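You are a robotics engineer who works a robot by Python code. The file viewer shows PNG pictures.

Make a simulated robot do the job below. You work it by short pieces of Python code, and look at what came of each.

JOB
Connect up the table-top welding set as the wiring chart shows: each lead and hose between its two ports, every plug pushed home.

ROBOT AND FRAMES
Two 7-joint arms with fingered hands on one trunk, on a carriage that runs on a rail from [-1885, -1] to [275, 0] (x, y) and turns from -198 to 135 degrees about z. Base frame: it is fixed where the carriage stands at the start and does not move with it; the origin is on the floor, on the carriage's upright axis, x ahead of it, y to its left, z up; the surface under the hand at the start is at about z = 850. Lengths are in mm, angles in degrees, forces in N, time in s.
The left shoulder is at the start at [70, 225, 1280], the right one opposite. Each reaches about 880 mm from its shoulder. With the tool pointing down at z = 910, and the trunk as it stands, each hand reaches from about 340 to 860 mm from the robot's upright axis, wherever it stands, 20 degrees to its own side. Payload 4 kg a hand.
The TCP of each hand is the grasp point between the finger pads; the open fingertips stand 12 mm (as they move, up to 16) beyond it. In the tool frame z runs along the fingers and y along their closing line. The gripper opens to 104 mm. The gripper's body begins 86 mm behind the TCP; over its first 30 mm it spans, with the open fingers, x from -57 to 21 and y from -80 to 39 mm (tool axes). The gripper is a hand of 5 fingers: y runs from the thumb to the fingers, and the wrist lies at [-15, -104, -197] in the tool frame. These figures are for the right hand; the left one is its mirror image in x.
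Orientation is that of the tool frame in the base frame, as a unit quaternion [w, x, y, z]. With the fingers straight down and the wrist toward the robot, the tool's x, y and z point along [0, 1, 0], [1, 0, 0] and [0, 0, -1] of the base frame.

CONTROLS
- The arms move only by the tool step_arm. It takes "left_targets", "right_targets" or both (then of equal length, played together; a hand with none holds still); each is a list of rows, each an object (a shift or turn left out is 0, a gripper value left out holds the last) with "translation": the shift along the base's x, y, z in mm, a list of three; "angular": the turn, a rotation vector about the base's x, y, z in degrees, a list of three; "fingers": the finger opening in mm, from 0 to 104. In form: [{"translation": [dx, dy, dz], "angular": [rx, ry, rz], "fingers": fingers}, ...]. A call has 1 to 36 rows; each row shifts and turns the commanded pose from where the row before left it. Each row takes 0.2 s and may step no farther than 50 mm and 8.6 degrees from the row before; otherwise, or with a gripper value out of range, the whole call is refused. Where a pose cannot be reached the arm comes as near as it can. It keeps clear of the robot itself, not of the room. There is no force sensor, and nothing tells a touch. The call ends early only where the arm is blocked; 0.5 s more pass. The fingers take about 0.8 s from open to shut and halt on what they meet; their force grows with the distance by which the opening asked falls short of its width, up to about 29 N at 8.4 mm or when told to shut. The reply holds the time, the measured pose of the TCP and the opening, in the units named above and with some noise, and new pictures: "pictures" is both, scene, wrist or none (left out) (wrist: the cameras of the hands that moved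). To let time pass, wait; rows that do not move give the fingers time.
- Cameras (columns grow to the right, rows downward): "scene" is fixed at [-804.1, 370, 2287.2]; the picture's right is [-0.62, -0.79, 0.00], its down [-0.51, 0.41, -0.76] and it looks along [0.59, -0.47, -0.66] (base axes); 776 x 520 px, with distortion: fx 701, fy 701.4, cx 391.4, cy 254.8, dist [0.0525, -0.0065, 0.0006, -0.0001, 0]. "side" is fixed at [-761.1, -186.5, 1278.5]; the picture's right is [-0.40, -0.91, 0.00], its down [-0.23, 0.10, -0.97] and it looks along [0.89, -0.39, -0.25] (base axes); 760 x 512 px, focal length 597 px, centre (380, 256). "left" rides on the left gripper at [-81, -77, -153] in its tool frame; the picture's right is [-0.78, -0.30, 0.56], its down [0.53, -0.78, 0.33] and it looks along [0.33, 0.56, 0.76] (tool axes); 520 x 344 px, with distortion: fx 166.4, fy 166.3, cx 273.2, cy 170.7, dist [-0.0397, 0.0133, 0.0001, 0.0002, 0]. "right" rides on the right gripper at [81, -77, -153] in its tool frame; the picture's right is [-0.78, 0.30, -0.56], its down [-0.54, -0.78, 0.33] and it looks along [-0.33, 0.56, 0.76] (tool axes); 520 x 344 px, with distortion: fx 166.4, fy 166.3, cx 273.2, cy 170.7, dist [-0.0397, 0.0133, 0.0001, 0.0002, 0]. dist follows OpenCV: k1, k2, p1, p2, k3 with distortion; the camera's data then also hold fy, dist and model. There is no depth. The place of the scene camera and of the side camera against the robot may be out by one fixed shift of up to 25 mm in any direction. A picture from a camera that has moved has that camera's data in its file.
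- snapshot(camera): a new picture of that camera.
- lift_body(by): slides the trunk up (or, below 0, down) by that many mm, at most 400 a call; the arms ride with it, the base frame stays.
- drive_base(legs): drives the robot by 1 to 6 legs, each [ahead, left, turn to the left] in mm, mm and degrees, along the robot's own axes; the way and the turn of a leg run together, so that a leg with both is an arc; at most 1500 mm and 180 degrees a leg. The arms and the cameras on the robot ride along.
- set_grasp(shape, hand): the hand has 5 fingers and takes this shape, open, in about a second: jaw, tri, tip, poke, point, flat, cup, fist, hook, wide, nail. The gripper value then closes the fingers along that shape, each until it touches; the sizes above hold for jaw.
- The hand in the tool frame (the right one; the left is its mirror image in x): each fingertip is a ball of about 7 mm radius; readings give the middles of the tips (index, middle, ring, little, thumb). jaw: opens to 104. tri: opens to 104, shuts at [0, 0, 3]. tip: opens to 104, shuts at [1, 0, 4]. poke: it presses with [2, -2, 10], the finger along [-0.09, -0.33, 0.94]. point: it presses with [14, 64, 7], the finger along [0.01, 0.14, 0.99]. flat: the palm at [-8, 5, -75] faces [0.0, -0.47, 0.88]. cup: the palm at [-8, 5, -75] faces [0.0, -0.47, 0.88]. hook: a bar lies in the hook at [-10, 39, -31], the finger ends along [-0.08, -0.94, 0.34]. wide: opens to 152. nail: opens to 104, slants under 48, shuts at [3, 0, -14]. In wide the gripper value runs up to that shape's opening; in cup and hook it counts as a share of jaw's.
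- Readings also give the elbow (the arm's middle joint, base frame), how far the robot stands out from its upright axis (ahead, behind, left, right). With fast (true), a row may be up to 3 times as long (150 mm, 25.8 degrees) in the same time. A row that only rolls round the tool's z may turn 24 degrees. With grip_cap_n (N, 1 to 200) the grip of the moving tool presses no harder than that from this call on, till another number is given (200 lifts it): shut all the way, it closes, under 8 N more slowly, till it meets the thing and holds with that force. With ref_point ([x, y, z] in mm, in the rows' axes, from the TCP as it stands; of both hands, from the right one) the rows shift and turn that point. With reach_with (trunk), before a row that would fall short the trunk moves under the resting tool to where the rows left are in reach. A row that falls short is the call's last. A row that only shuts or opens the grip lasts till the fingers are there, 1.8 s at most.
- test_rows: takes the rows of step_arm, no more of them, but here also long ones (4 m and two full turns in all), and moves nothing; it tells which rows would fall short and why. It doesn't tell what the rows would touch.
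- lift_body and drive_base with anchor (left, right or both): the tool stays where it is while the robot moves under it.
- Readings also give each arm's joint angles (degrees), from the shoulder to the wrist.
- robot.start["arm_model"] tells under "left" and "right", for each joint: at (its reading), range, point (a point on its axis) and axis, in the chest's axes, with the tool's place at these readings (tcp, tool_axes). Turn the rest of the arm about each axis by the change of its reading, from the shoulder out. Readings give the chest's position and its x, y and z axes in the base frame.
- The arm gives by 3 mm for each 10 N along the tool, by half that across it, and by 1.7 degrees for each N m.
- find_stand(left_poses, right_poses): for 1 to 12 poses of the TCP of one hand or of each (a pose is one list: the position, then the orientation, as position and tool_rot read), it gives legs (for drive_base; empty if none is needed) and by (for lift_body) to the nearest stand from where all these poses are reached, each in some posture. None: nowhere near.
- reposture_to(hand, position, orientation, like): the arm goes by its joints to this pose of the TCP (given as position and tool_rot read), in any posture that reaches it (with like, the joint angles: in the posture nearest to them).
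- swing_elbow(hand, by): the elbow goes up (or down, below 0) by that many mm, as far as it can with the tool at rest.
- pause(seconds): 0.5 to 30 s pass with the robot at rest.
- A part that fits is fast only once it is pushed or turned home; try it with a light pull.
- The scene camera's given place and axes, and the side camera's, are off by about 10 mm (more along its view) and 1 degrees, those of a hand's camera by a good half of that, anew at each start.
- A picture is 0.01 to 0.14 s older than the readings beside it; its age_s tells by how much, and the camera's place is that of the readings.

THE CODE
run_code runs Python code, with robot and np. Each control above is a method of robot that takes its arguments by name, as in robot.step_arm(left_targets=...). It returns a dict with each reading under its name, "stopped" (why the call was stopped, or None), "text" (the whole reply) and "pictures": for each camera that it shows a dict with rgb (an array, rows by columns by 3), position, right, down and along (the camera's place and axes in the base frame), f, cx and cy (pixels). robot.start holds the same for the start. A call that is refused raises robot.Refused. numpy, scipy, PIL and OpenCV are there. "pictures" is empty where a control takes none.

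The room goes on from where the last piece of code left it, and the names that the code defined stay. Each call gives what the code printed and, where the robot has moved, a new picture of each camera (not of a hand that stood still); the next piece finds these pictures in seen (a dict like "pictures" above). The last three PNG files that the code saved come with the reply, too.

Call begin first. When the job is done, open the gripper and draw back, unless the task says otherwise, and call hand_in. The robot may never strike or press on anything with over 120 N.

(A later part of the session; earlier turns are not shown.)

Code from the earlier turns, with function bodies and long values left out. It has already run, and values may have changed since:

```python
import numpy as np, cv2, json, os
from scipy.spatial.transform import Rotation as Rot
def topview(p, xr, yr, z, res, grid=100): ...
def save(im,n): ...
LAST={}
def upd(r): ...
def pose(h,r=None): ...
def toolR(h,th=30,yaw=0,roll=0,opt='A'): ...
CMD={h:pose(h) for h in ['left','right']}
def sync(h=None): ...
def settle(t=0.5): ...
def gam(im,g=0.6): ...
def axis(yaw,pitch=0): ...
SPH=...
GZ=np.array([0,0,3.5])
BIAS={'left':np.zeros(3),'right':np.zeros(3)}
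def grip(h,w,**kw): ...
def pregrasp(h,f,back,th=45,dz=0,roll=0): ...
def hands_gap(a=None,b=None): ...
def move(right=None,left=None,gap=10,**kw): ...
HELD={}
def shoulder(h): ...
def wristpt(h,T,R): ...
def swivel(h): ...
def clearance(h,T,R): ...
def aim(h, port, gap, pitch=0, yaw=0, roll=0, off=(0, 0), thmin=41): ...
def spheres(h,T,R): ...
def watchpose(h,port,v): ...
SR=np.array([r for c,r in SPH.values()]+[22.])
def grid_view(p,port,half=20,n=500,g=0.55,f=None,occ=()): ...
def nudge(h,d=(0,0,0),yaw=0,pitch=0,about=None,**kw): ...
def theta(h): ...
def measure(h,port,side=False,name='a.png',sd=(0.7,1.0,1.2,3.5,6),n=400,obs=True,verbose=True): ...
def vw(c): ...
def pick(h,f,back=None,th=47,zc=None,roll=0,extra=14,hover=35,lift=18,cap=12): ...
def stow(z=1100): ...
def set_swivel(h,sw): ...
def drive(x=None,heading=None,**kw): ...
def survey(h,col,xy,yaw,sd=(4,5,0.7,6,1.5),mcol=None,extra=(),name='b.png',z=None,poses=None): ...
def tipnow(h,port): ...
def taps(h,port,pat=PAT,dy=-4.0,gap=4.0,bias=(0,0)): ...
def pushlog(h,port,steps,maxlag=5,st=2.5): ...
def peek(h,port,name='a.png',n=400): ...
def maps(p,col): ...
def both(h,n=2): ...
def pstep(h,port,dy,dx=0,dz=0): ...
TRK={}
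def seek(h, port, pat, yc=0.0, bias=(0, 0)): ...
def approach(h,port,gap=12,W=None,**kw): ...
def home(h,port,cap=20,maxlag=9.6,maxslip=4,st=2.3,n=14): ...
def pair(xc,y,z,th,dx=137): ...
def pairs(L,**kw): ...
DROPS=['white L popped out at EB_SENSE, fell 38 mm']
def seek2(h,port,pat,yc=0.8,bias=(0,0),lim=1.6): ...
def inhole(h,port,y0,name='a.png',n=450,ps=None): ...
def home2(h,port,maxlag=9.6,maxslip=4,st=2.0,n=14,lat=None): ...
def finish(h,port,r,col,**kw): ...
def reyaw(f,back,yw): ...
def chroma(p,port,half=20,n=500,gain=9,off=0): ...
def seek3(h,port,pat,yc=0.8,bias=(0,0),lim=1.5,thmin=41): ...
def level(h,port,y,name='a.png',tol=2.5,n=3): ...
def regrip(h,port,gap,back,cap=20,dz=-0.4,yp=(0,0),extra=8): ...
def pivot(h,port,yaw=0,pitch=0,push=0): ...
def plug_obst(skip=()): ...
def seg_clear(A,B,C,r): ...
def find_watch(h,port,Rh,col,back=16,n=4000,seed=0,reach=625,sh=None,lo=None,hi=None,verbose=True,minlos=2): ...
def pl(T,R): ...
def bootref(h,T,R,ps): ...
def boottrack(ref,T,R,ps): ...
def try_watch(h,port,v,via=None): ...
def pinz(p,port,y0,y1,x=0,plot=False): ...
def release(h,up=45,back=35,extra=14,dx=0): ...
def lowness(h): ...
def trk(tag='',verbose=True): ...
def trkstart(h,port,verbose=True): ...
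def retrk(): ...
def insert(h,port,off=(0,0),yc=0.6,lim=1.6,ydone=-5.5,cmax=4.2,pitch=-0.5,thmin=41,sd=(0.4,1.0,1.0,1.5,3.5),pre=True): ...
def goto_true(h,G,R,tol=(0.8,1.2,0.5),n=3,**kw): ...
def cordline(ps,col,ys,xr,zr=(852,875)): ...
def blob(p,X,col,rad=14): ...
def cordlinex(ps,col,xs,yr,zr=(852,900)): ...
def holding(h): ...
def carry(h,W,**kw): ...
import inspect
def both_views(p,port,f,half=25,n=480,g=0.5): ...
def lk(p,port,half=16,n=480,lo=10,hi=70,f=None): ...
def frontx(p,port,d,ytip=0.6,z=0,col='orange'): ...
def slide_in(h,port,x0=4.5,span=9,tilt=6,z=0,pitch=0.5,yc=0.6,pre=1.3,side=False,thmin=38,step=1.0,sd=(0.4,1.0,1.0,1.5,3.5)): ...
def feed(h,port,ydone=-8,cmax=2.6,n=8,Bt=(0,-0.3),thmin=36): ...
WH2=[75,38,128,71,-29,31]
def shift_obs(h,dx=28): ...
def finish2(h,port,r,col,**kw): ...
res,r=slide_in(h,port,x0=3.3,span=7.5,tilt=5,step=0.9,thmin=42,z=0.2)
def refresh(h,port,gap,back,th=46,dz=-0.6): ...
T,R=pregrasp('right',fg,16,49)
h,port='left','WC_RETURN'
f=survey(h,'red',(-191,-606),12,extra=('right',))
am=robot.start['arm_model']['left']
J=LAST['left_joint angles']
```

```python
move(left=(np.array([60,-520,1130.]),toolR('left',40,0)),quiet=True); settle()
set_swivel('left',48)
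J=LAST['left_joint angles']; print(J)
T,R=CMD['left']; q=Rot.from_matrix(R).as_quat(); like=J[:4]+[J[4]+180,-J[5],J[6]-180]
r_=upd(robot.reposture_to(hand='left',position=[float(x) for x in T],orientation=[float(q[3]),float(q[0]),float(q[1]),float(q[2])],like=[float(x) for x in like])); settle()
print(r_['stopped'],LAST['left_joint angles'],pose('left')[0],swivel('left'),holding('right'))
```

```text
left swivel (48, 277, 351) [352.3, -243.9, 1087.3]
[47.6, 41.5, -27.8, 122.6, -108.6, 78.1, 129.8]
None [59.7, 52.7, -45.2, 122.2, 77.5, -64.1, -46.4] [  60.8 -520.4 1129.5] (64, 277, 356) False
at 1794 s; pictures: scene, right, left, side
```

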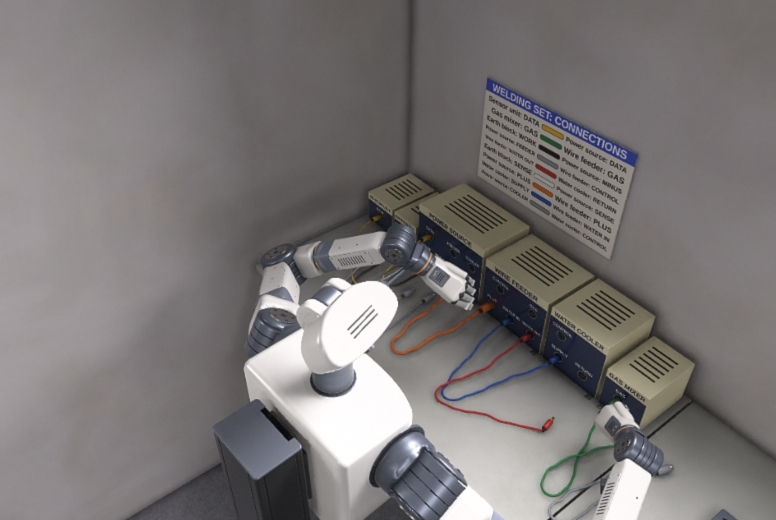

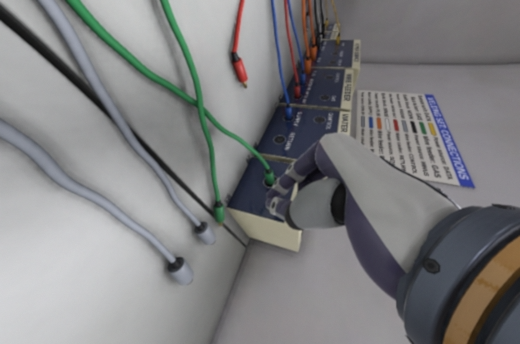

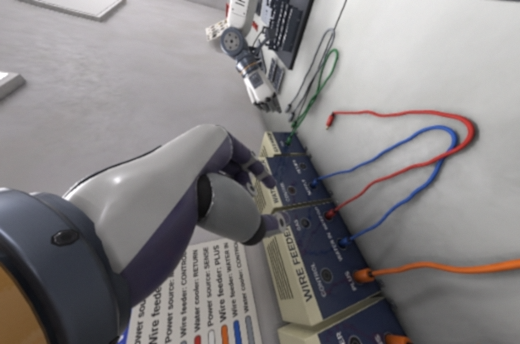

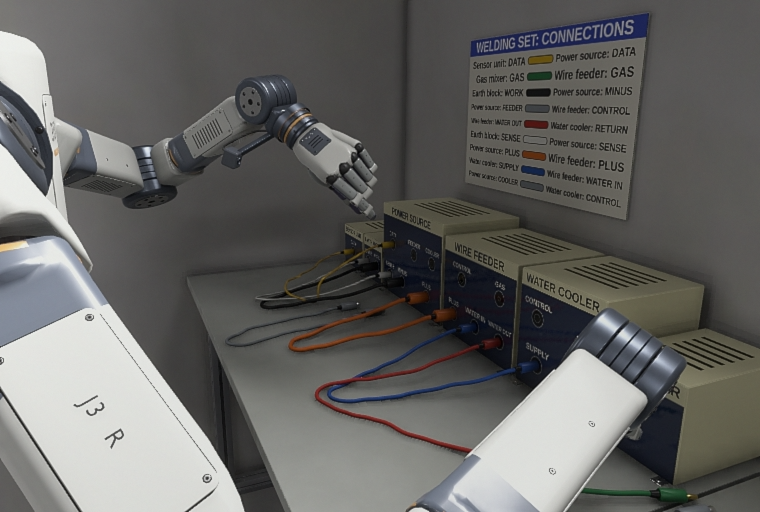

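```python
print(DROPS)
try: DROPS.append('green plug slipped from the resting right hand, fell ~95 mm')
except Exception as e: print(e)
HELD.pop('right',None); grip('right',40); sync('left'); BIAS['left']=np.zeros(3)
set_swivel('left',48)
h,port='left','WC_RETURN'
move(left=(np.array([-120,-580,990.]),toolR('left',32,10)),quiet=True)
f=survey(h,'red',(-192.2,-604.6),11,extra=('right',))
print(LAST['left_joint angles'],swivel('left'))
p=vw('right'); save(gam(topview(p,(-500,-150),(-790,-480),856,0.5,50),0.9),'a.png')
```

```text
['white L popped out at EB_SENSE, fell 38 mm', 'yellow R slipped during carry, fell about 80 mm']
left swivel (51, 279, 355) [362.1, -243.5, 1095.3]
red F [-192.  -604.   858.5] yp [10.6 -1.1] n [53, 46, 53] score 111
[43.3, 7.1, -66.2, 89.6, 13.4, -52.2, -23.8] (47, 220, 497)
at 1802 s; pictures: scene, right, left, side, b.png, a.png
```

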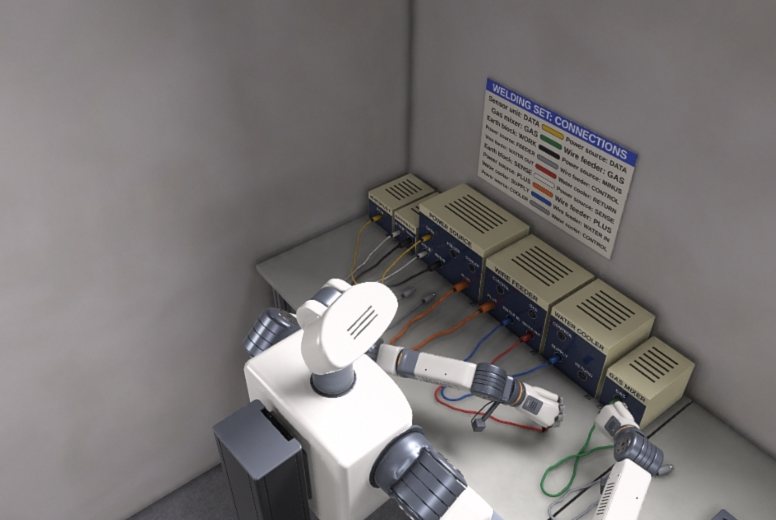

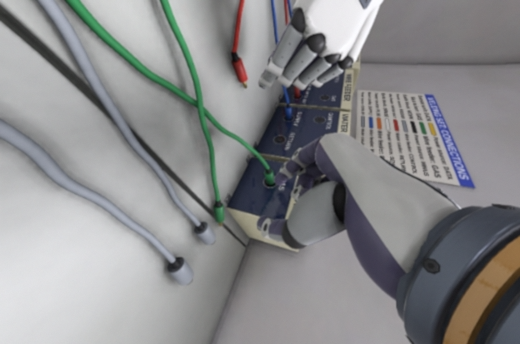

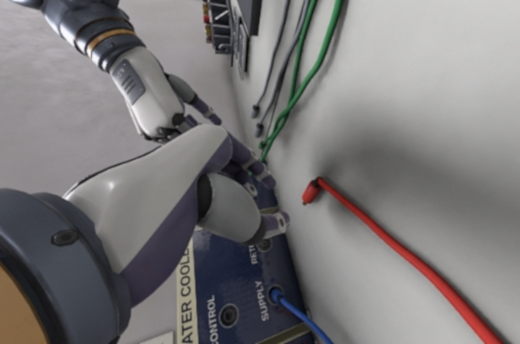

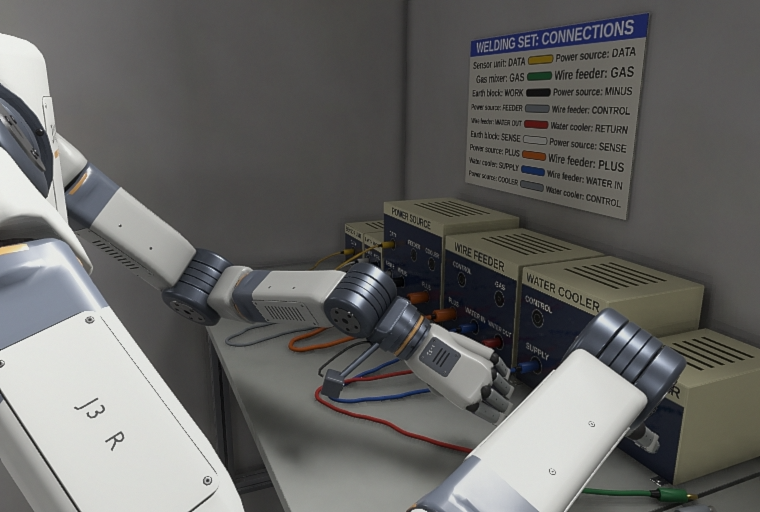

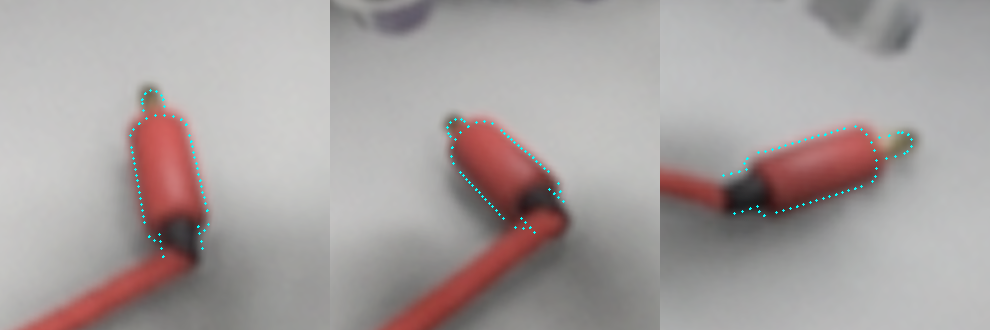

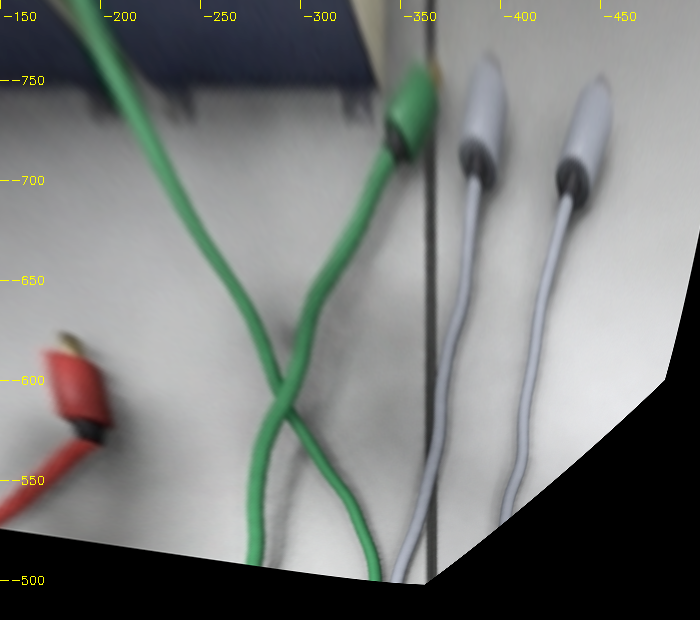

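```python
pick(h,f,back=17,cap=12,th=49,zc=858.2,extra=11)
print(holding(h),lowness(h))
carry(h,[(np.array([-175,-640,892.]),toolR(h,48,5)),(np.array([-163,-685,897.]),toolR(h,47,0))],step=12,ast=5)
print(holding(h),lowness(h),try_watch(h,port,WH2))
approach(h,port,gap=10,W=WH2)
f=measure(h,port); print(lowness(h),theta(h),swivel('right'),LAST['right_elbow'])
```

```text
left pick err [0.2 0.2 0.7] w 10.0 [-0.7, 11.9, 3.9] [0.1, -11.8, 2.9]
True (-0.1, 17.4)
True (-0.9, 18.4) (True, 'every row is in reach\nright fingertips at the last pose, as now bent (base frame): [[-211.0, -704.0, 1037.0], [-268.0, -683.0, 1042.0], [-279.0, -687.0, 1056.0], [-287.0, -688.0, 1066.0], [-253.0, -72')
left prior [ 0.7 -2.6 17.1  0.  -5.3] fit [ 0.6 -3.6 17.1  2.8 -4.2] n [23, 20]
tip-port [ 0.3 11.4  0. ] yaw,pitch [2.5 1.4] theta 50.5 marks [12, 2] w 9.7
(0.1, 18.5) 50.483871857691554 (26, 155, 582) [-438.3, -294.7, 1010.7]
at 1814 s; pictures: scene, right, left, side, a.png
```

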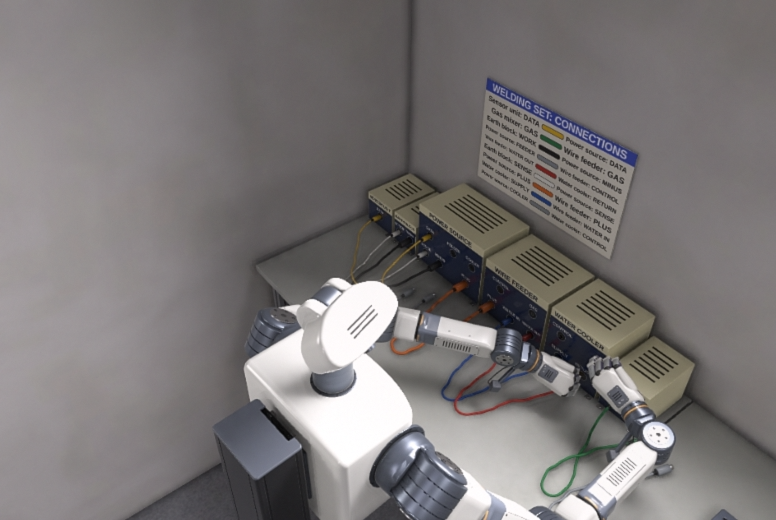

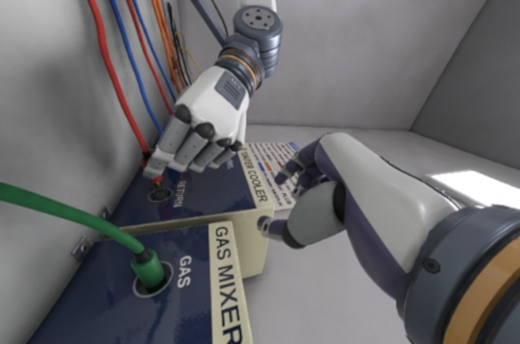

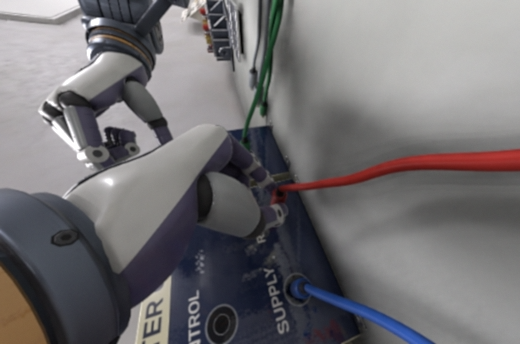

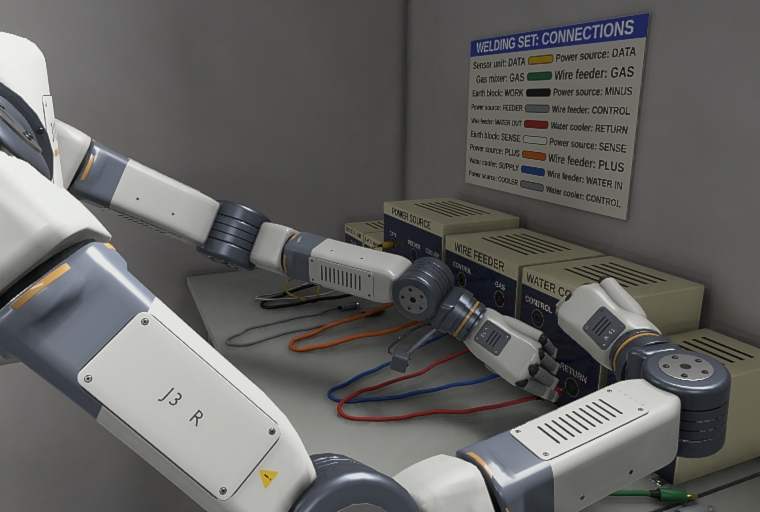

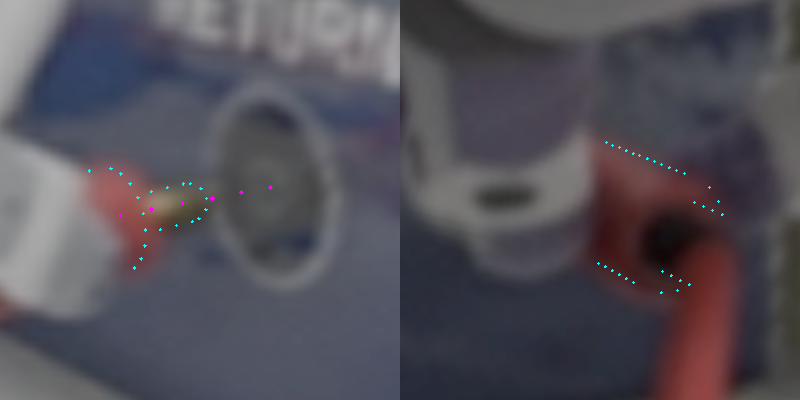

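```python
res,r=slide_in(h,port,x0=2.8,span=5.5,tilt=4,step=0.9,thmin=42,z=0.3); print(res)
if res=='in':
    r=feed(h,port,ydone=-6.5,thmin=42); x,pc=inhole(h,port,r['y']); print(theta(h),clearance(h,*pose(h))[:2])
save(np.hstack([grid_view(p,port,30,400)[0] for p in TRK['ps']]),'b.png')
```

```text
tip-port [-0.2 10.4  0.3] yaw,pitch [1.8 1.9] theta 50.5 marks [12, 2] w 9.7
tip-port [-4.7  4.8  0.4] yaw,pitch [-6.3  0.5] theta 49.0 marks [11, 2] w 9.1
   lowness,back (0.5, 19.0)
    y -0.3 c -0.1 hand [-2.2 -0.3  0.3] boot [ 2.9 -0.1] slip [ 0.1 -0.1 -0. ] [0.19, 0.39]
    y -1.8 c -0.6 hand [-1.9 -1.4  0.4] boot [ 2.7 -0.4] slip [-0.4 -0.4 -0.4] [0.22, 0.5]
Traceback (most recent call last):
  File "code273", line 1, in <module>
    res,r=slide_in(h,port,x0=2.8,span=5.5,tilt=4,step=0.9,thmin=42,z=0.3); print(res)
          ~~~~~~~~^^^^^^^^^^^^^^^^^^^^^^^^^^^^^^^^^^^^^^^^^^^^^^^^^^^^^^^
  File "code239", line 16, in slide_in
    nudge(h,(0,-st,np.clip((z-r['tip'][2])*0.5,-.5,.5)),margin=-14); r=trk(verbose=False); c=r['lag'][1]+r['slip'][1]-c0; st=1.0; show()
                                                                       ~~~^^^^^^^^^^^^^^^
RuntimeError: plug lost
at 1819 s; pictures: scene, left, side, a.png
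```

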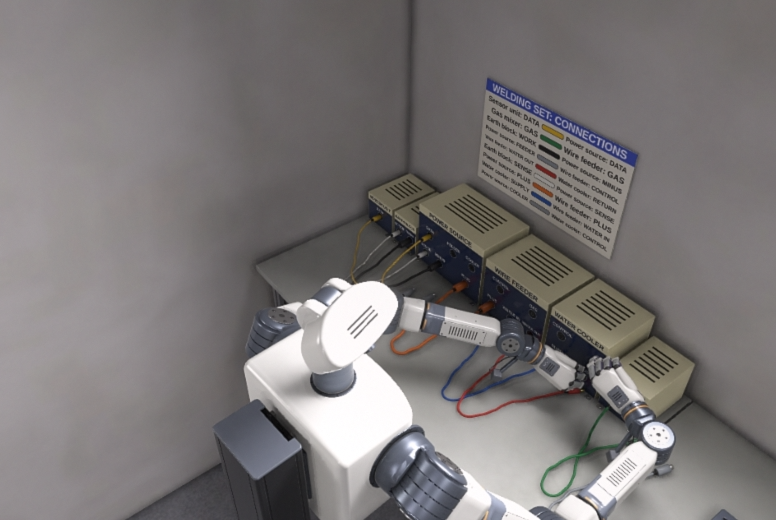

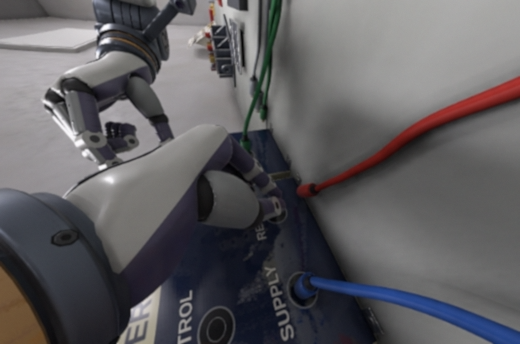

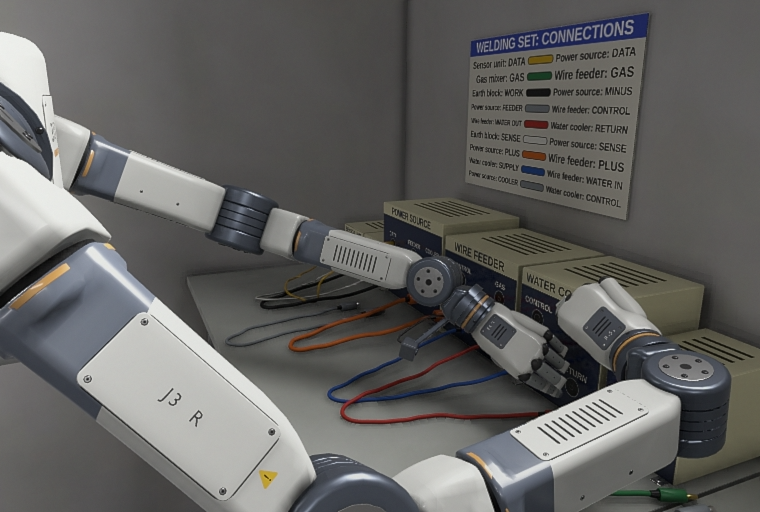

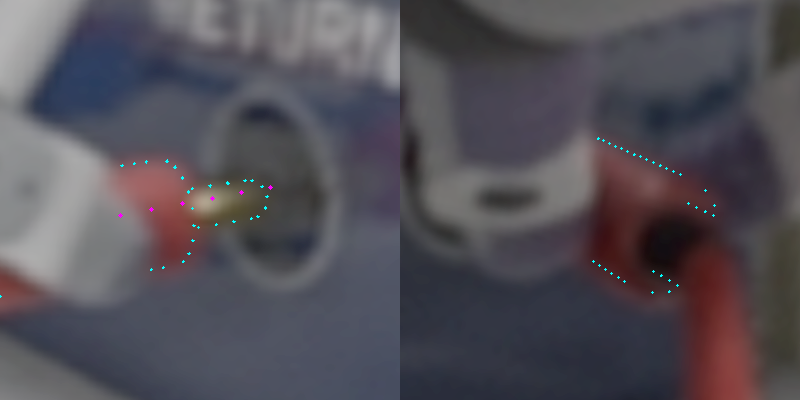

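```python
DROPS.append('red plug slipped at WC_RETURN, fell ~38 mm'); HELD.pop('left',None)
shift_obs('left',45)
grip('left',30)
move(left=(np.array([-150,-680,940.]),toolR('left',40,0)),quiet=True)
move(right=(np.array([-320,-640,1020.]),toolR('right',45,0)),quiet=True); settle()
f=survey(h,'red',(-165,-722),-5,extra=('right',),sd=(8,8,0.7,12,1.5))
```

```text
red F [-171.  -734.6  859.9] yp [-33.6  -0.3] n [54, 44, 54] score 104
at 1828 s; pictures: scene, right, left, side, b.png
```

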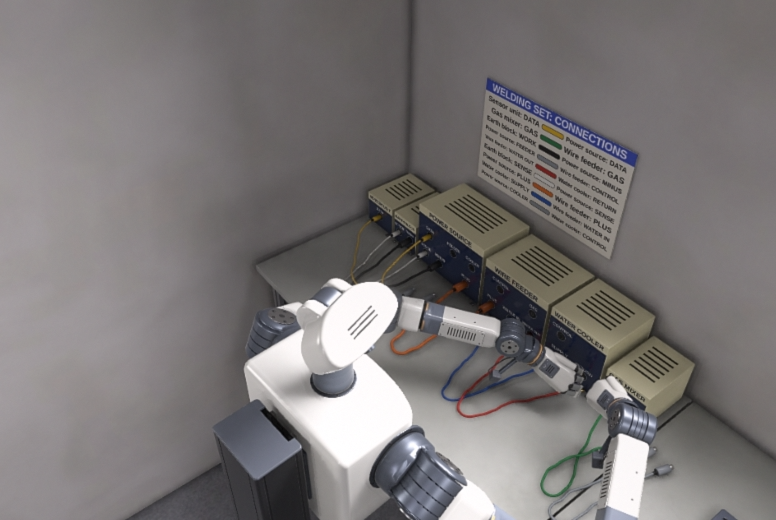

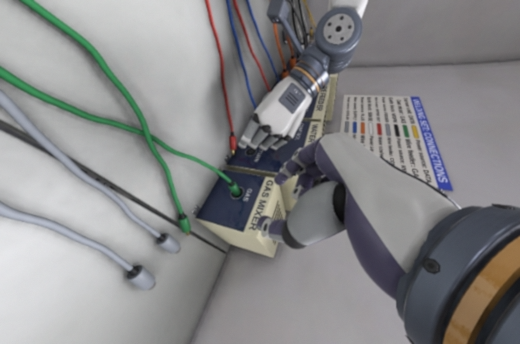

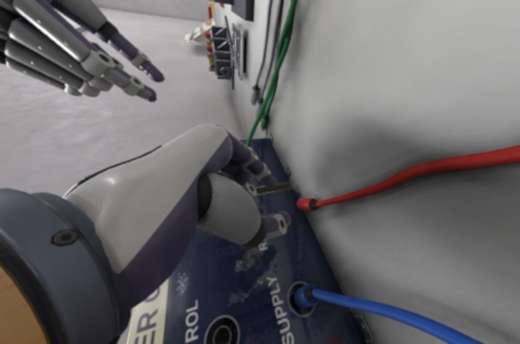

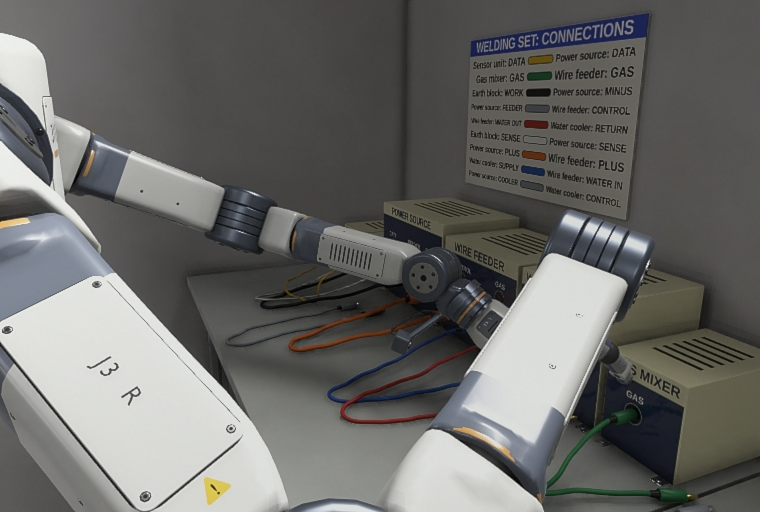

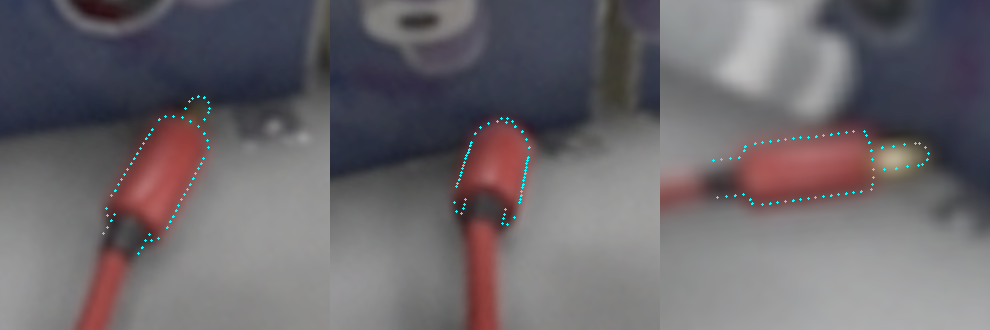

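```python
for hh,yw,th_ in(('right',-33,50),('right',-24,50),('left',-15,49),('left',-22,49)):
    g=dict(f); G=f['F']-axis(f['yp'][0])*18; R=toolR(hh,th_,yw); T=np.array([G[0],G[1],858.2])-R@GZ
    S=spheres(hh,T,R); ob=plug_obst(); dmin=min(np.linalg.norm(S-c,axis=1).__sub__(SR+r_).min() for c,r_ in ob)
    print(hh,yw,clearance(hh,T,R)[:2],'reach',round(np.linalg.norm(wristpt(hh,T,R)-shoulder(hh))),'plugs',round(dmin,1))
```

```text
right -33 [(np.float64(10.7), 'lilk', 'box'), (np.float64(11.5), 'ringk', 'box')] reach 545 plugs -4.2
right -24 [(np.float64(15.8), 'lilk', 'box'), (np.float64(17.3), 'ringk', 'box')] reach 541 plugs 0.3
left -15 [(np.float64(22.0), 'idxk', 'table'), (np.float64(22.6), 'cam', 'table')] reach 625 plugs 0.5
left -22 [(np.float64(22.0), 'idxk', 'table'), (np.float64(22.6), 'cam', 'table')] reach 638 plugs -4.4
at 1828 s; pictures: none, as the robot has not moved
```

```python
ob=plug_obst(); print([(np.round(c),r_) for c,r_ in ob if abs(c[0]+80)<15])
out=[]
for hh in('right','left'):
  for yw in(-30,-24,-18,-12):
    for th_ in(40,45,50):
      for ro in(-12,-6,0,6,12):
        G=f['F']-axis(f['yp'][0])*18; R=toolR(hh,th_,yw,ro); T=np.array([G[0],G[1],858.5])-R@GZ
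        S=spheres(hh,T,R); D=np.array([np.linalg.norm(S-c,axis=1)-SR-r_ for c,r_ in ob]); i,j=np.unravel_index(D.argmin(),D.shape)
        cl=clearance(hh,T,R)[0]
        out.append((round(min(D.min(),cl[0]),1),hh,yw,th_,ro,round(D.min(),1),SPH[j] if j<len(SPH) else j,np.round(ob[i][0]).tolist(),cl,round(np.linalg.norm(wristpt(hh,T,R)-shoulder(hh)))))
for o in sorted([o for o in out if o[4]==0],key=lambda o:-o[0])[:8]: print(o)
print()
for o in sorted(out,key=lambda o:-o[0])[:6]: print(o)
```

```text
[(array([ -80., -745.,  896.]), 8), (array([ -80., -737.,  896.]), 8), (array([ -80., -729.,  896.]), 8), (array([ -80., -723.,  896.]), np.float64(5.3)), (array([ -80., -715.,  896.]), np.float64(5.7444444444444445)), (array([ -80., -707.,  895.]), np.float64(6.188888888888888)), (array([ -80., -699.,  894.]), np.float64(6.633333333333333)), (array([ -80., -691.,  893.]), np.float64(7.0777777777777775)), (array([ -80., -683.,  891.]), np.float64(7.522222222222222)), (array([ -80., -675.,  890.]), np.float64(7.966666666666667)), (array([ -80., -667.,  887.]), np.float64(8.411111111111111)), (array([ -80., -659.,  885.]), np.float64(8.855555555555554)), (array([ -80., -651.,  882.]), np.float64(9.3)), (array([ -80., -643.,  878.]), np.float64(9.744444444444444)), (array([ -80., -635.,  874.]), np.float64(10.18888888888889)), (array([ -80., -627.,  870.]), np.float64(10.633333333333333)), (array([ -80., -619.,  866.]), np.float64(11.077777777777778)), (array([ -80., -611.,  861.]), np.float64(11.522222222222222)), (array([ -80., -603.,  858.]), np.float64(11.966666666666667)), (array([ -80., -595.,  858.]), np.float64(12.411111111111111))]
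Traceback (most recent call last):
  File "code276", line 10, in <module>
    out.append((round(min(D.min(),cl[0]),1),hh,yw,th_,ro,round(D.min(),1),SPH[j] if j<len(SPH) else j,np.round(ob[i][0]).tolist(),cl,round(np.linalg.norm(wristpt(hh,T,R)-shoulder(hh)))))
                                                                          ~~~^^^
KeyError: np.int64(8)
at 1828 s; pictures: none, as the robot has not moved
```

```python
NS=list(SPH)+['x']*5; out=[]
for hh in('right','left'):
  for yw in(-30,-24,-18,-12):
    for th_ in(40,45,50):
      for ro in(-12,-6,0,6,12):
        G=f['F']-axis(f['yp'][0])*18; R=toolR(hh,th_,yw,ro); T=np.array([G[0],G[1],858.5])-R@GZ
        S=spheres(hh,T,R); D=np.array([np.linalg.norm(S-c,axis=1)-SR-r_ for c,r_ in ob]); i,j=np.unravel_index(D.argmin(),D.shape)
        cl=clearance(hh,T,R)[0]
        out.append((float(round(min(D.min(),cl[0]),1)),hh,yw,th_,ro,float(round(D.min(),1)),NS[j],np.round(ob[i][0]).tolist(),float(cl[0]),cl[1:],round(np.linalg.norm(wristpt(hh,T,R)-shoulder(hh)))))
for o in sorted([o for o in out if o[4]==0],key=lambda o:-o[0])[:10]: print(o)
print()
for o in sorted(out,key=lambda o:-o[0])[:6]: print(o)
```

```text
(11.3, 'right', -12, 45, 0, 11.3, 'prox', [-80.0, -675.0, 890.0], 17.0, ('lilk', 'box'), 548)
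(11.1, 'right', -12, 40, 0, 13.9, 'prox', [-80.0, -683.0, 891.0], 11.1, ('lilk', 'box'), 555)
(9.2, 'right', -12, 50, 0, 9.2, 'prox', [-80.0, -675.0, 890.0], 19.7, ('cam', 'table'), 543)
(7.9, 'right', -18, 40, 0, 10.2, 'prox', [-80.0, -683.0, 891.0], 7.9, ('lilk', 'box'), 551)
(7.3, 'left', -12, 40, 0, 7.3, 'thb', [-80.0, -683.0, 891.0], 24.8, ('lilk', 'box'), 635)
(7.1, 'right', -18, 45, 0, 7.1, 'prox', [-80.0, -683.0, 891.0], 13.6, ('lilk', 'box'), 545)
(4.8, 'right', -24, 40, 0, 6.9, 'prox', [-80.0, -691.0, 893.0], 4.8, ('lilk', 'box'), 549)
(4.7, 'left', -12, 45, 0, 4.7, 'thb', [-80.0, -675.0, 890.0], 25.1, ('idxk', 'table'), 626)
(4.5, 'right', -18, 50, 0, 4.5, 'prox', [-80.0, -675.0, 890.0], 19.3, ('lilk', 'box'), 541)
(3.7, 'right', -24, 45, 0, 3.7, 'prox', [-80.0, -691.0, 893.0], 10.3, ('lilk', 'box'), 544)

(19.1, 'left', -12, 40, -12, 20.5, 'thb', [-80.0, -683.0, 891.0], 19.1, ('idxk', 'table'), 632)
(17.1, 'right', -18, 45, -12, 17.5, 'idxk', [-80.0, -691.0, 893.0], 17.1, ('cam', 'table'), 544)
(17.1, 'right', -12, 45, -12, 20.5, 'idxk', [-80.0, -683.0, 891.0], 17.1, ('cam', 'table'), 550)
(16.9, 'right', -12, 45, -6, 16.9, 'idxk', [-80.0, -683.0, 891.0], 18.5, ('lilk', 'box'), 548)
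(16.4, 'left', -18, 40, -12, 16.4, 'thb', [-80.0, -683.0, 891.0], 19.1, ('idxk', 'table'), 638)
(15.8, 'left', -12, 45, -12, 16.8, 'thb', [-80.0, -675.0, 890.0], 15.8, ('idxk', 'table'), 622)
at 1828 s; pictures: none, as the robot has not moved
```

```python
move(left=[(np.array([-120,-660,960.]),toolR('left',40,0)),(np.array([20,-630,1030.]),toolR('left',45,0))],quiet=True)
h='right'; grip(h,28)
f=survey(h,'red',(-171,-734.6),-33,sd=(2,2,0.7,4,1.5),poses=[((10,10,85),30,-25),((0,10,50),45,-30)])
T,R=pregrasp(h,f,17,49); print(clearance(h,T,R)[:3])
T,R=pregrasp(h,f,17,49,dz=35); print(clearance(h,T,R)[:3])
```

```text
red F [-170.8 -733.8  860.2] yp [-31.3  -1.8] n [56, 49] score 76
[(np.float64(11.0), 'lilk', 'box'), (np.float64(12.2), 'ringk', 'box'), (np.float64(19.1), 'midk', 'box')]
[(np.float64(11.0), 'lilk', 'box'), (np.float64(12.2), 'ringk', 'box'), (np.float64(19.1), 'midk', 'box')]
at 1835 s; pictures: scene, right, left, side, b.png
```

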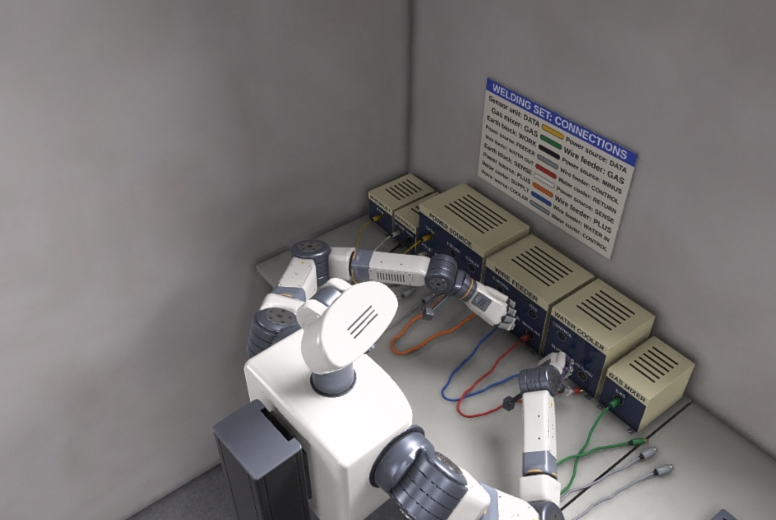

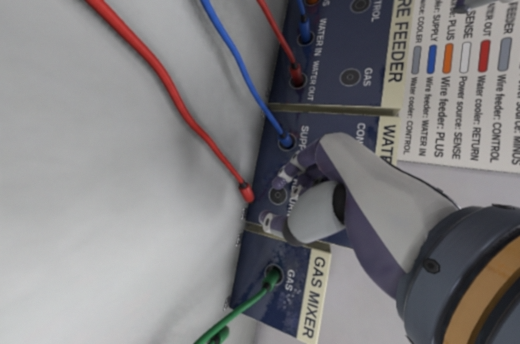

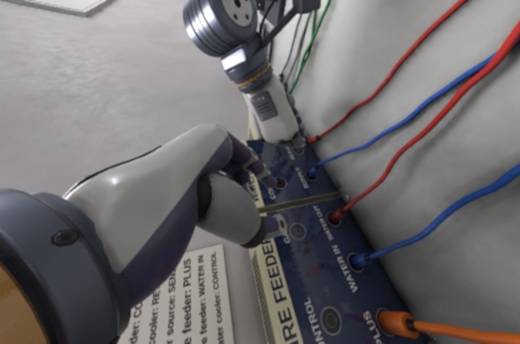

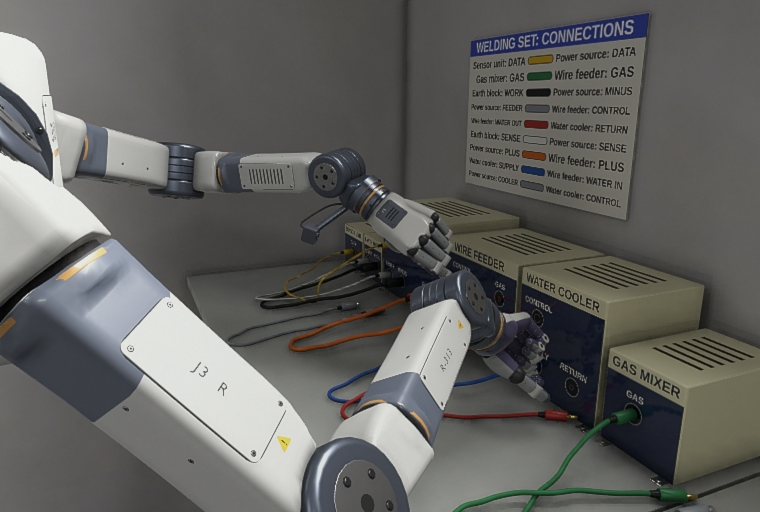

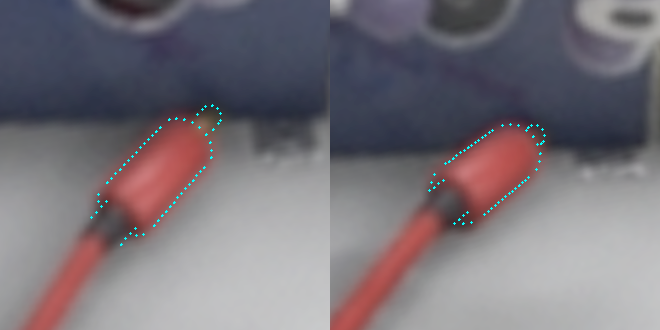

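```python
f['yp'][0]=-32; f['a']=axis(-32)
pick(h,f,back=16,cap=12,th=49,zc=857.7,extra=11,lift=10)
print(holding(h),lowness(h))
carry(h,[(np.array([-160,-695,885.]),toolR(h,49,-18)),(np.array([-160,-685,897.]),toolR(h,47,0))],step=12,ast=5)
print(holding(h),lowness(h),try_watch(h,port,WH2))
```

```text
right pick err [-0.4  0.9  0.7] w 14.8 [1.0, 12.8, 4.1] [0.1, -13.6, 1.8]
True (-1.9, 17.3)
True (-2.1, 17.0) (True, 'every row is in reach\nleft fingertips at the last pose, as now bent (base frame): [[-105.0, -705.0, 1035.0], [-53.0, -681.0, 1043.0], [-40.0, -686.0, 1057.0], [-32.0, -688.0, 1067.0], [-71.0, -724.0, ')
at 1844 s; pictures: scene, right, side
```

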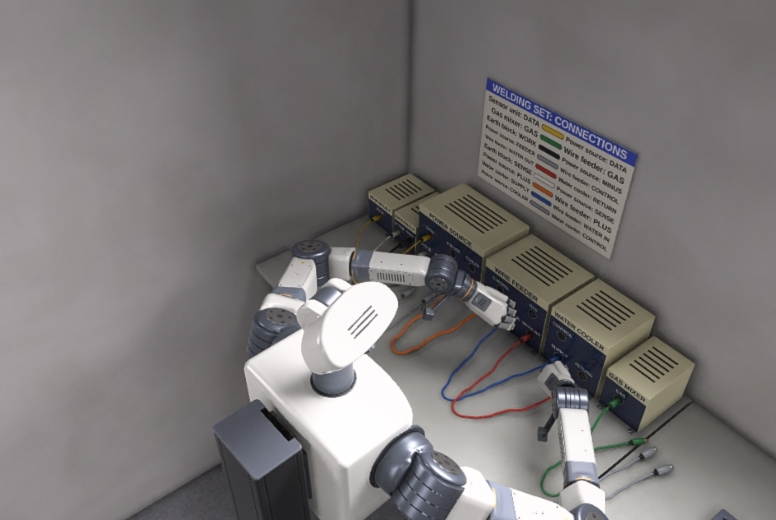

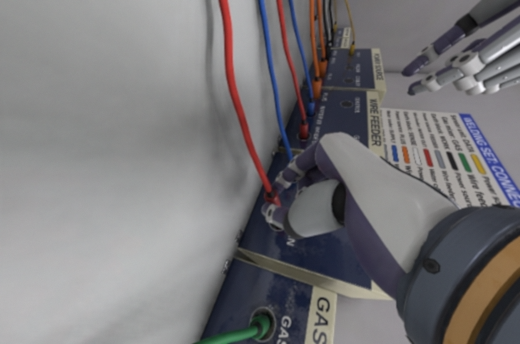

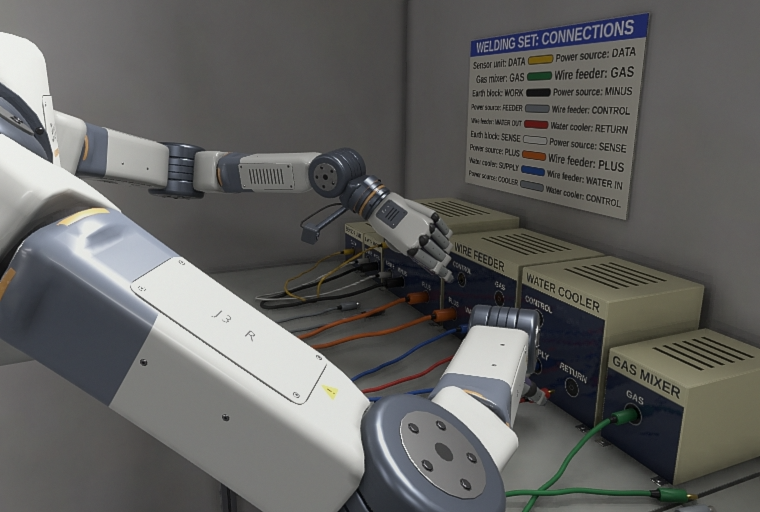

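```python
approach(h,port,gap=10,W=WH2)
f=measure(h,port,side=True); print(lowness(h),theta(h),swivel('left'),LAST['left_elbow'])
if lowness(h)[0]<1.0:
    res,r=slide_in(h,port,x0=3.0,span=6.3,tilt=4,step=0.9,thmin=42,z=0.2,side=True); print(res)
    if res=='in':
        r=feed(h,port,ydone=-6.5,thmin=42); x,pc=inhole(h,port,r['y'],name='c.png'); print(theta(h),clearance(h,*pose(h))[:2])
    save(np.hstack([grid_view(p,port,30,400)[0] for p in TRK['ps']]),'b.png')
```

```text
right prior [ 0.3 -0.6 16.7  0.  -3.9] fit [-0.3 -2.5 17.7 -1.1 -0.1] n [24, 20, 23]
tip-port [1.4 7.4 0.1] yaw,pitch [-1.1  3.4] theta 48.7 marks [11, 27, 13] w 13.3
(-0.1, 18.6) 48.70665534067143 (39, 139, 600) [205.0, -309.3, 1037.7]
tip-port [ 1.6  7.3 -0.1] yaw,pitch [-1.1  3.3] theta 48.7 marks [11, 27, 13] w 13.3
tip-port [2.4 4.8 0.2] yaw,pitch [4.1 2.1] theta 45.9 marks [11, 26, 7] w 13.9
   lowness,back (-0.2, 18.1)
    y 0.2 c 0.4 hand [3.2 1.3 0.4] boot [ 1.  -2.3] slip [ 1.  -1.1 -1.1] [0.21, 0.71]
    y -0.5 c 0.7 hand [3.2 0.3 0.8] boot [ 1.  -1.5] slip [ 1.  -0.9 -0.7] [0.13, 0.82]
    y -1.0 c 1.2 hand [ 3.6  0.  -0.1] boot [ 1.6 -2.3] slip [ 1.2 -1.  -0.6] [0.23, 0.8]
    y -1.0 c 1.3 hand [ 3.5  0.6 -0.4] boot [ 1.5 -2.6] slip [ 1.1 -1.6 -0.7] [0.26, 0.84]
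    y -0.5 c 1.8 hand [2.4 0.1 1.2] boot [-0.2 -0.9] slip [ 0.6 -0.6 -0.5] [0.16, 0.87]
    y -1.1 c 0.9 hand [0.3 0.2 0.1] boot [-2.2 -2.4] slip [ 0.8 -1.2 -0.9] [0.35, 0.78]
    y -1.2 c 1.0 hand [0.4 0.  0.2] boot [-2.1 -2.4] slip [ 0.7 -1.2 -1. ] [0.36, 0.82]
    y -1.3 c 1.1 hand [-1.1  0.1  0.6] boot [-4.  -2.6] slip [ 0.3 -1.4 -1.6] [0.32, 0.8]
    y -1.0 c 1.6 hand [-2.4  0.1  0.7] boot [-5.6 -4.8] slip [ 0.  -1.  -3.8] [0.66, 1.0]
pitch
at 1861 s; pictures: scene, right, left, side, a.png, b.png
```

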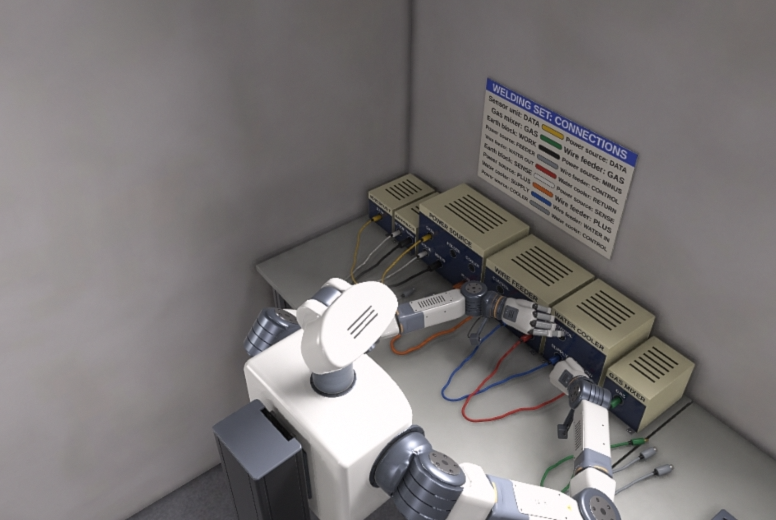

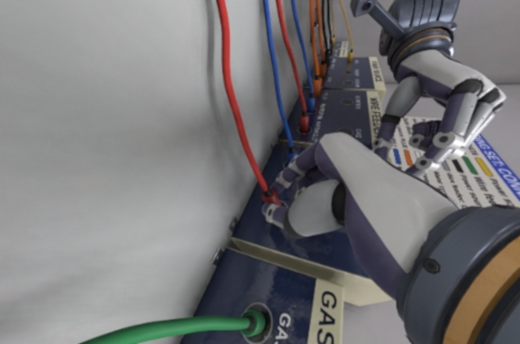

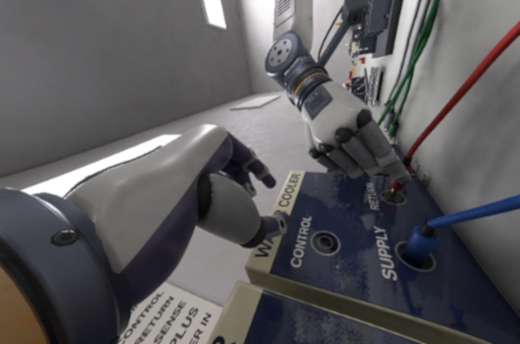

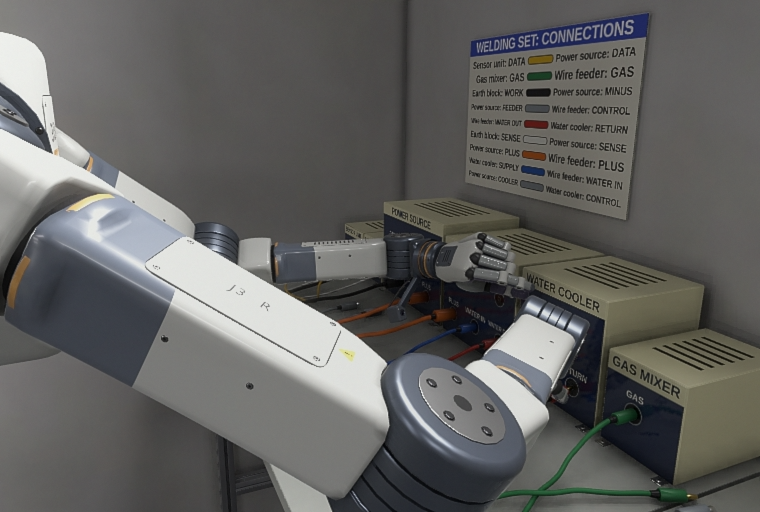

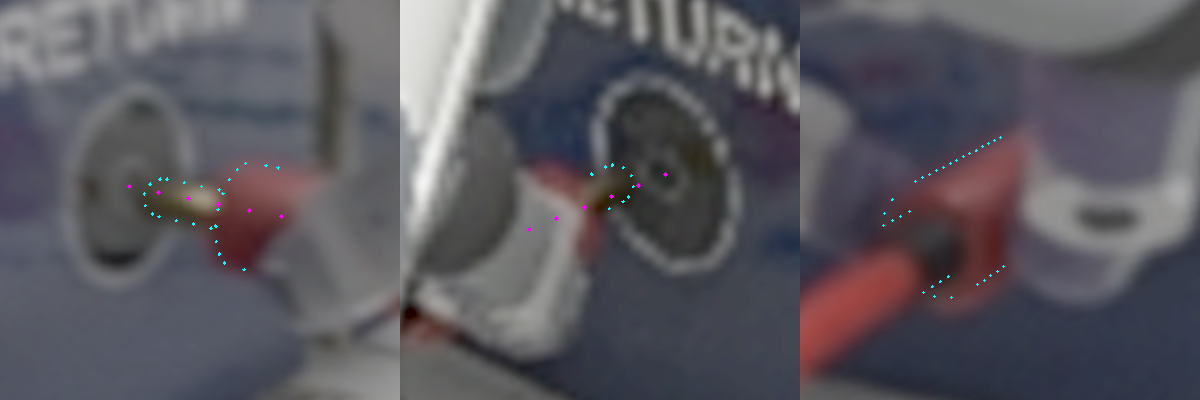

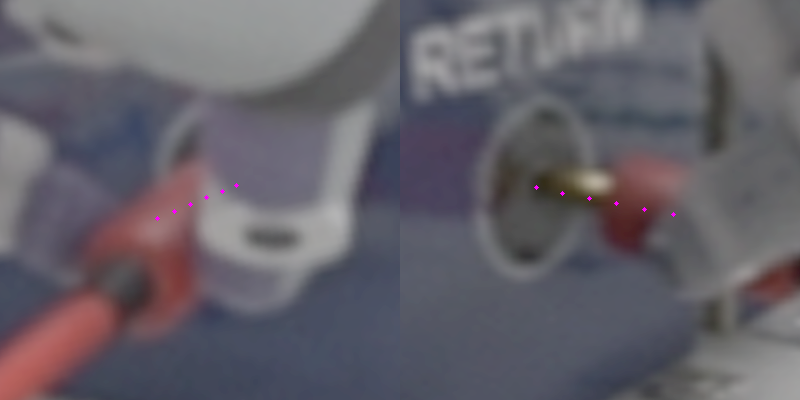

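```python
nudge(h,(2,6,0),margin=-14)
f=measure(h,port,side=True); print(lowness(h),theta(h),LAST['right_fingertips'][0],LAST['right_fingertips'][4])
```

```text
right prior [ 0.6 -2.4 17.1 -1.1  1.2] fit [ 0.9 -1.8 17.   0.3  2.9] n [0, 4, 3]
tip-port [1.5 6.7 2.4] yaw,pitch [5.4 3.9] theta 45.9 marks [11, 26, 7] w 0.0
(-2.2, 19.1) 45.897913219446835 [4.7, 4.7, 4.1] [0.5, -2.9, 2.5]
at 1864 s; pictures: scene, right, side, a.png
```

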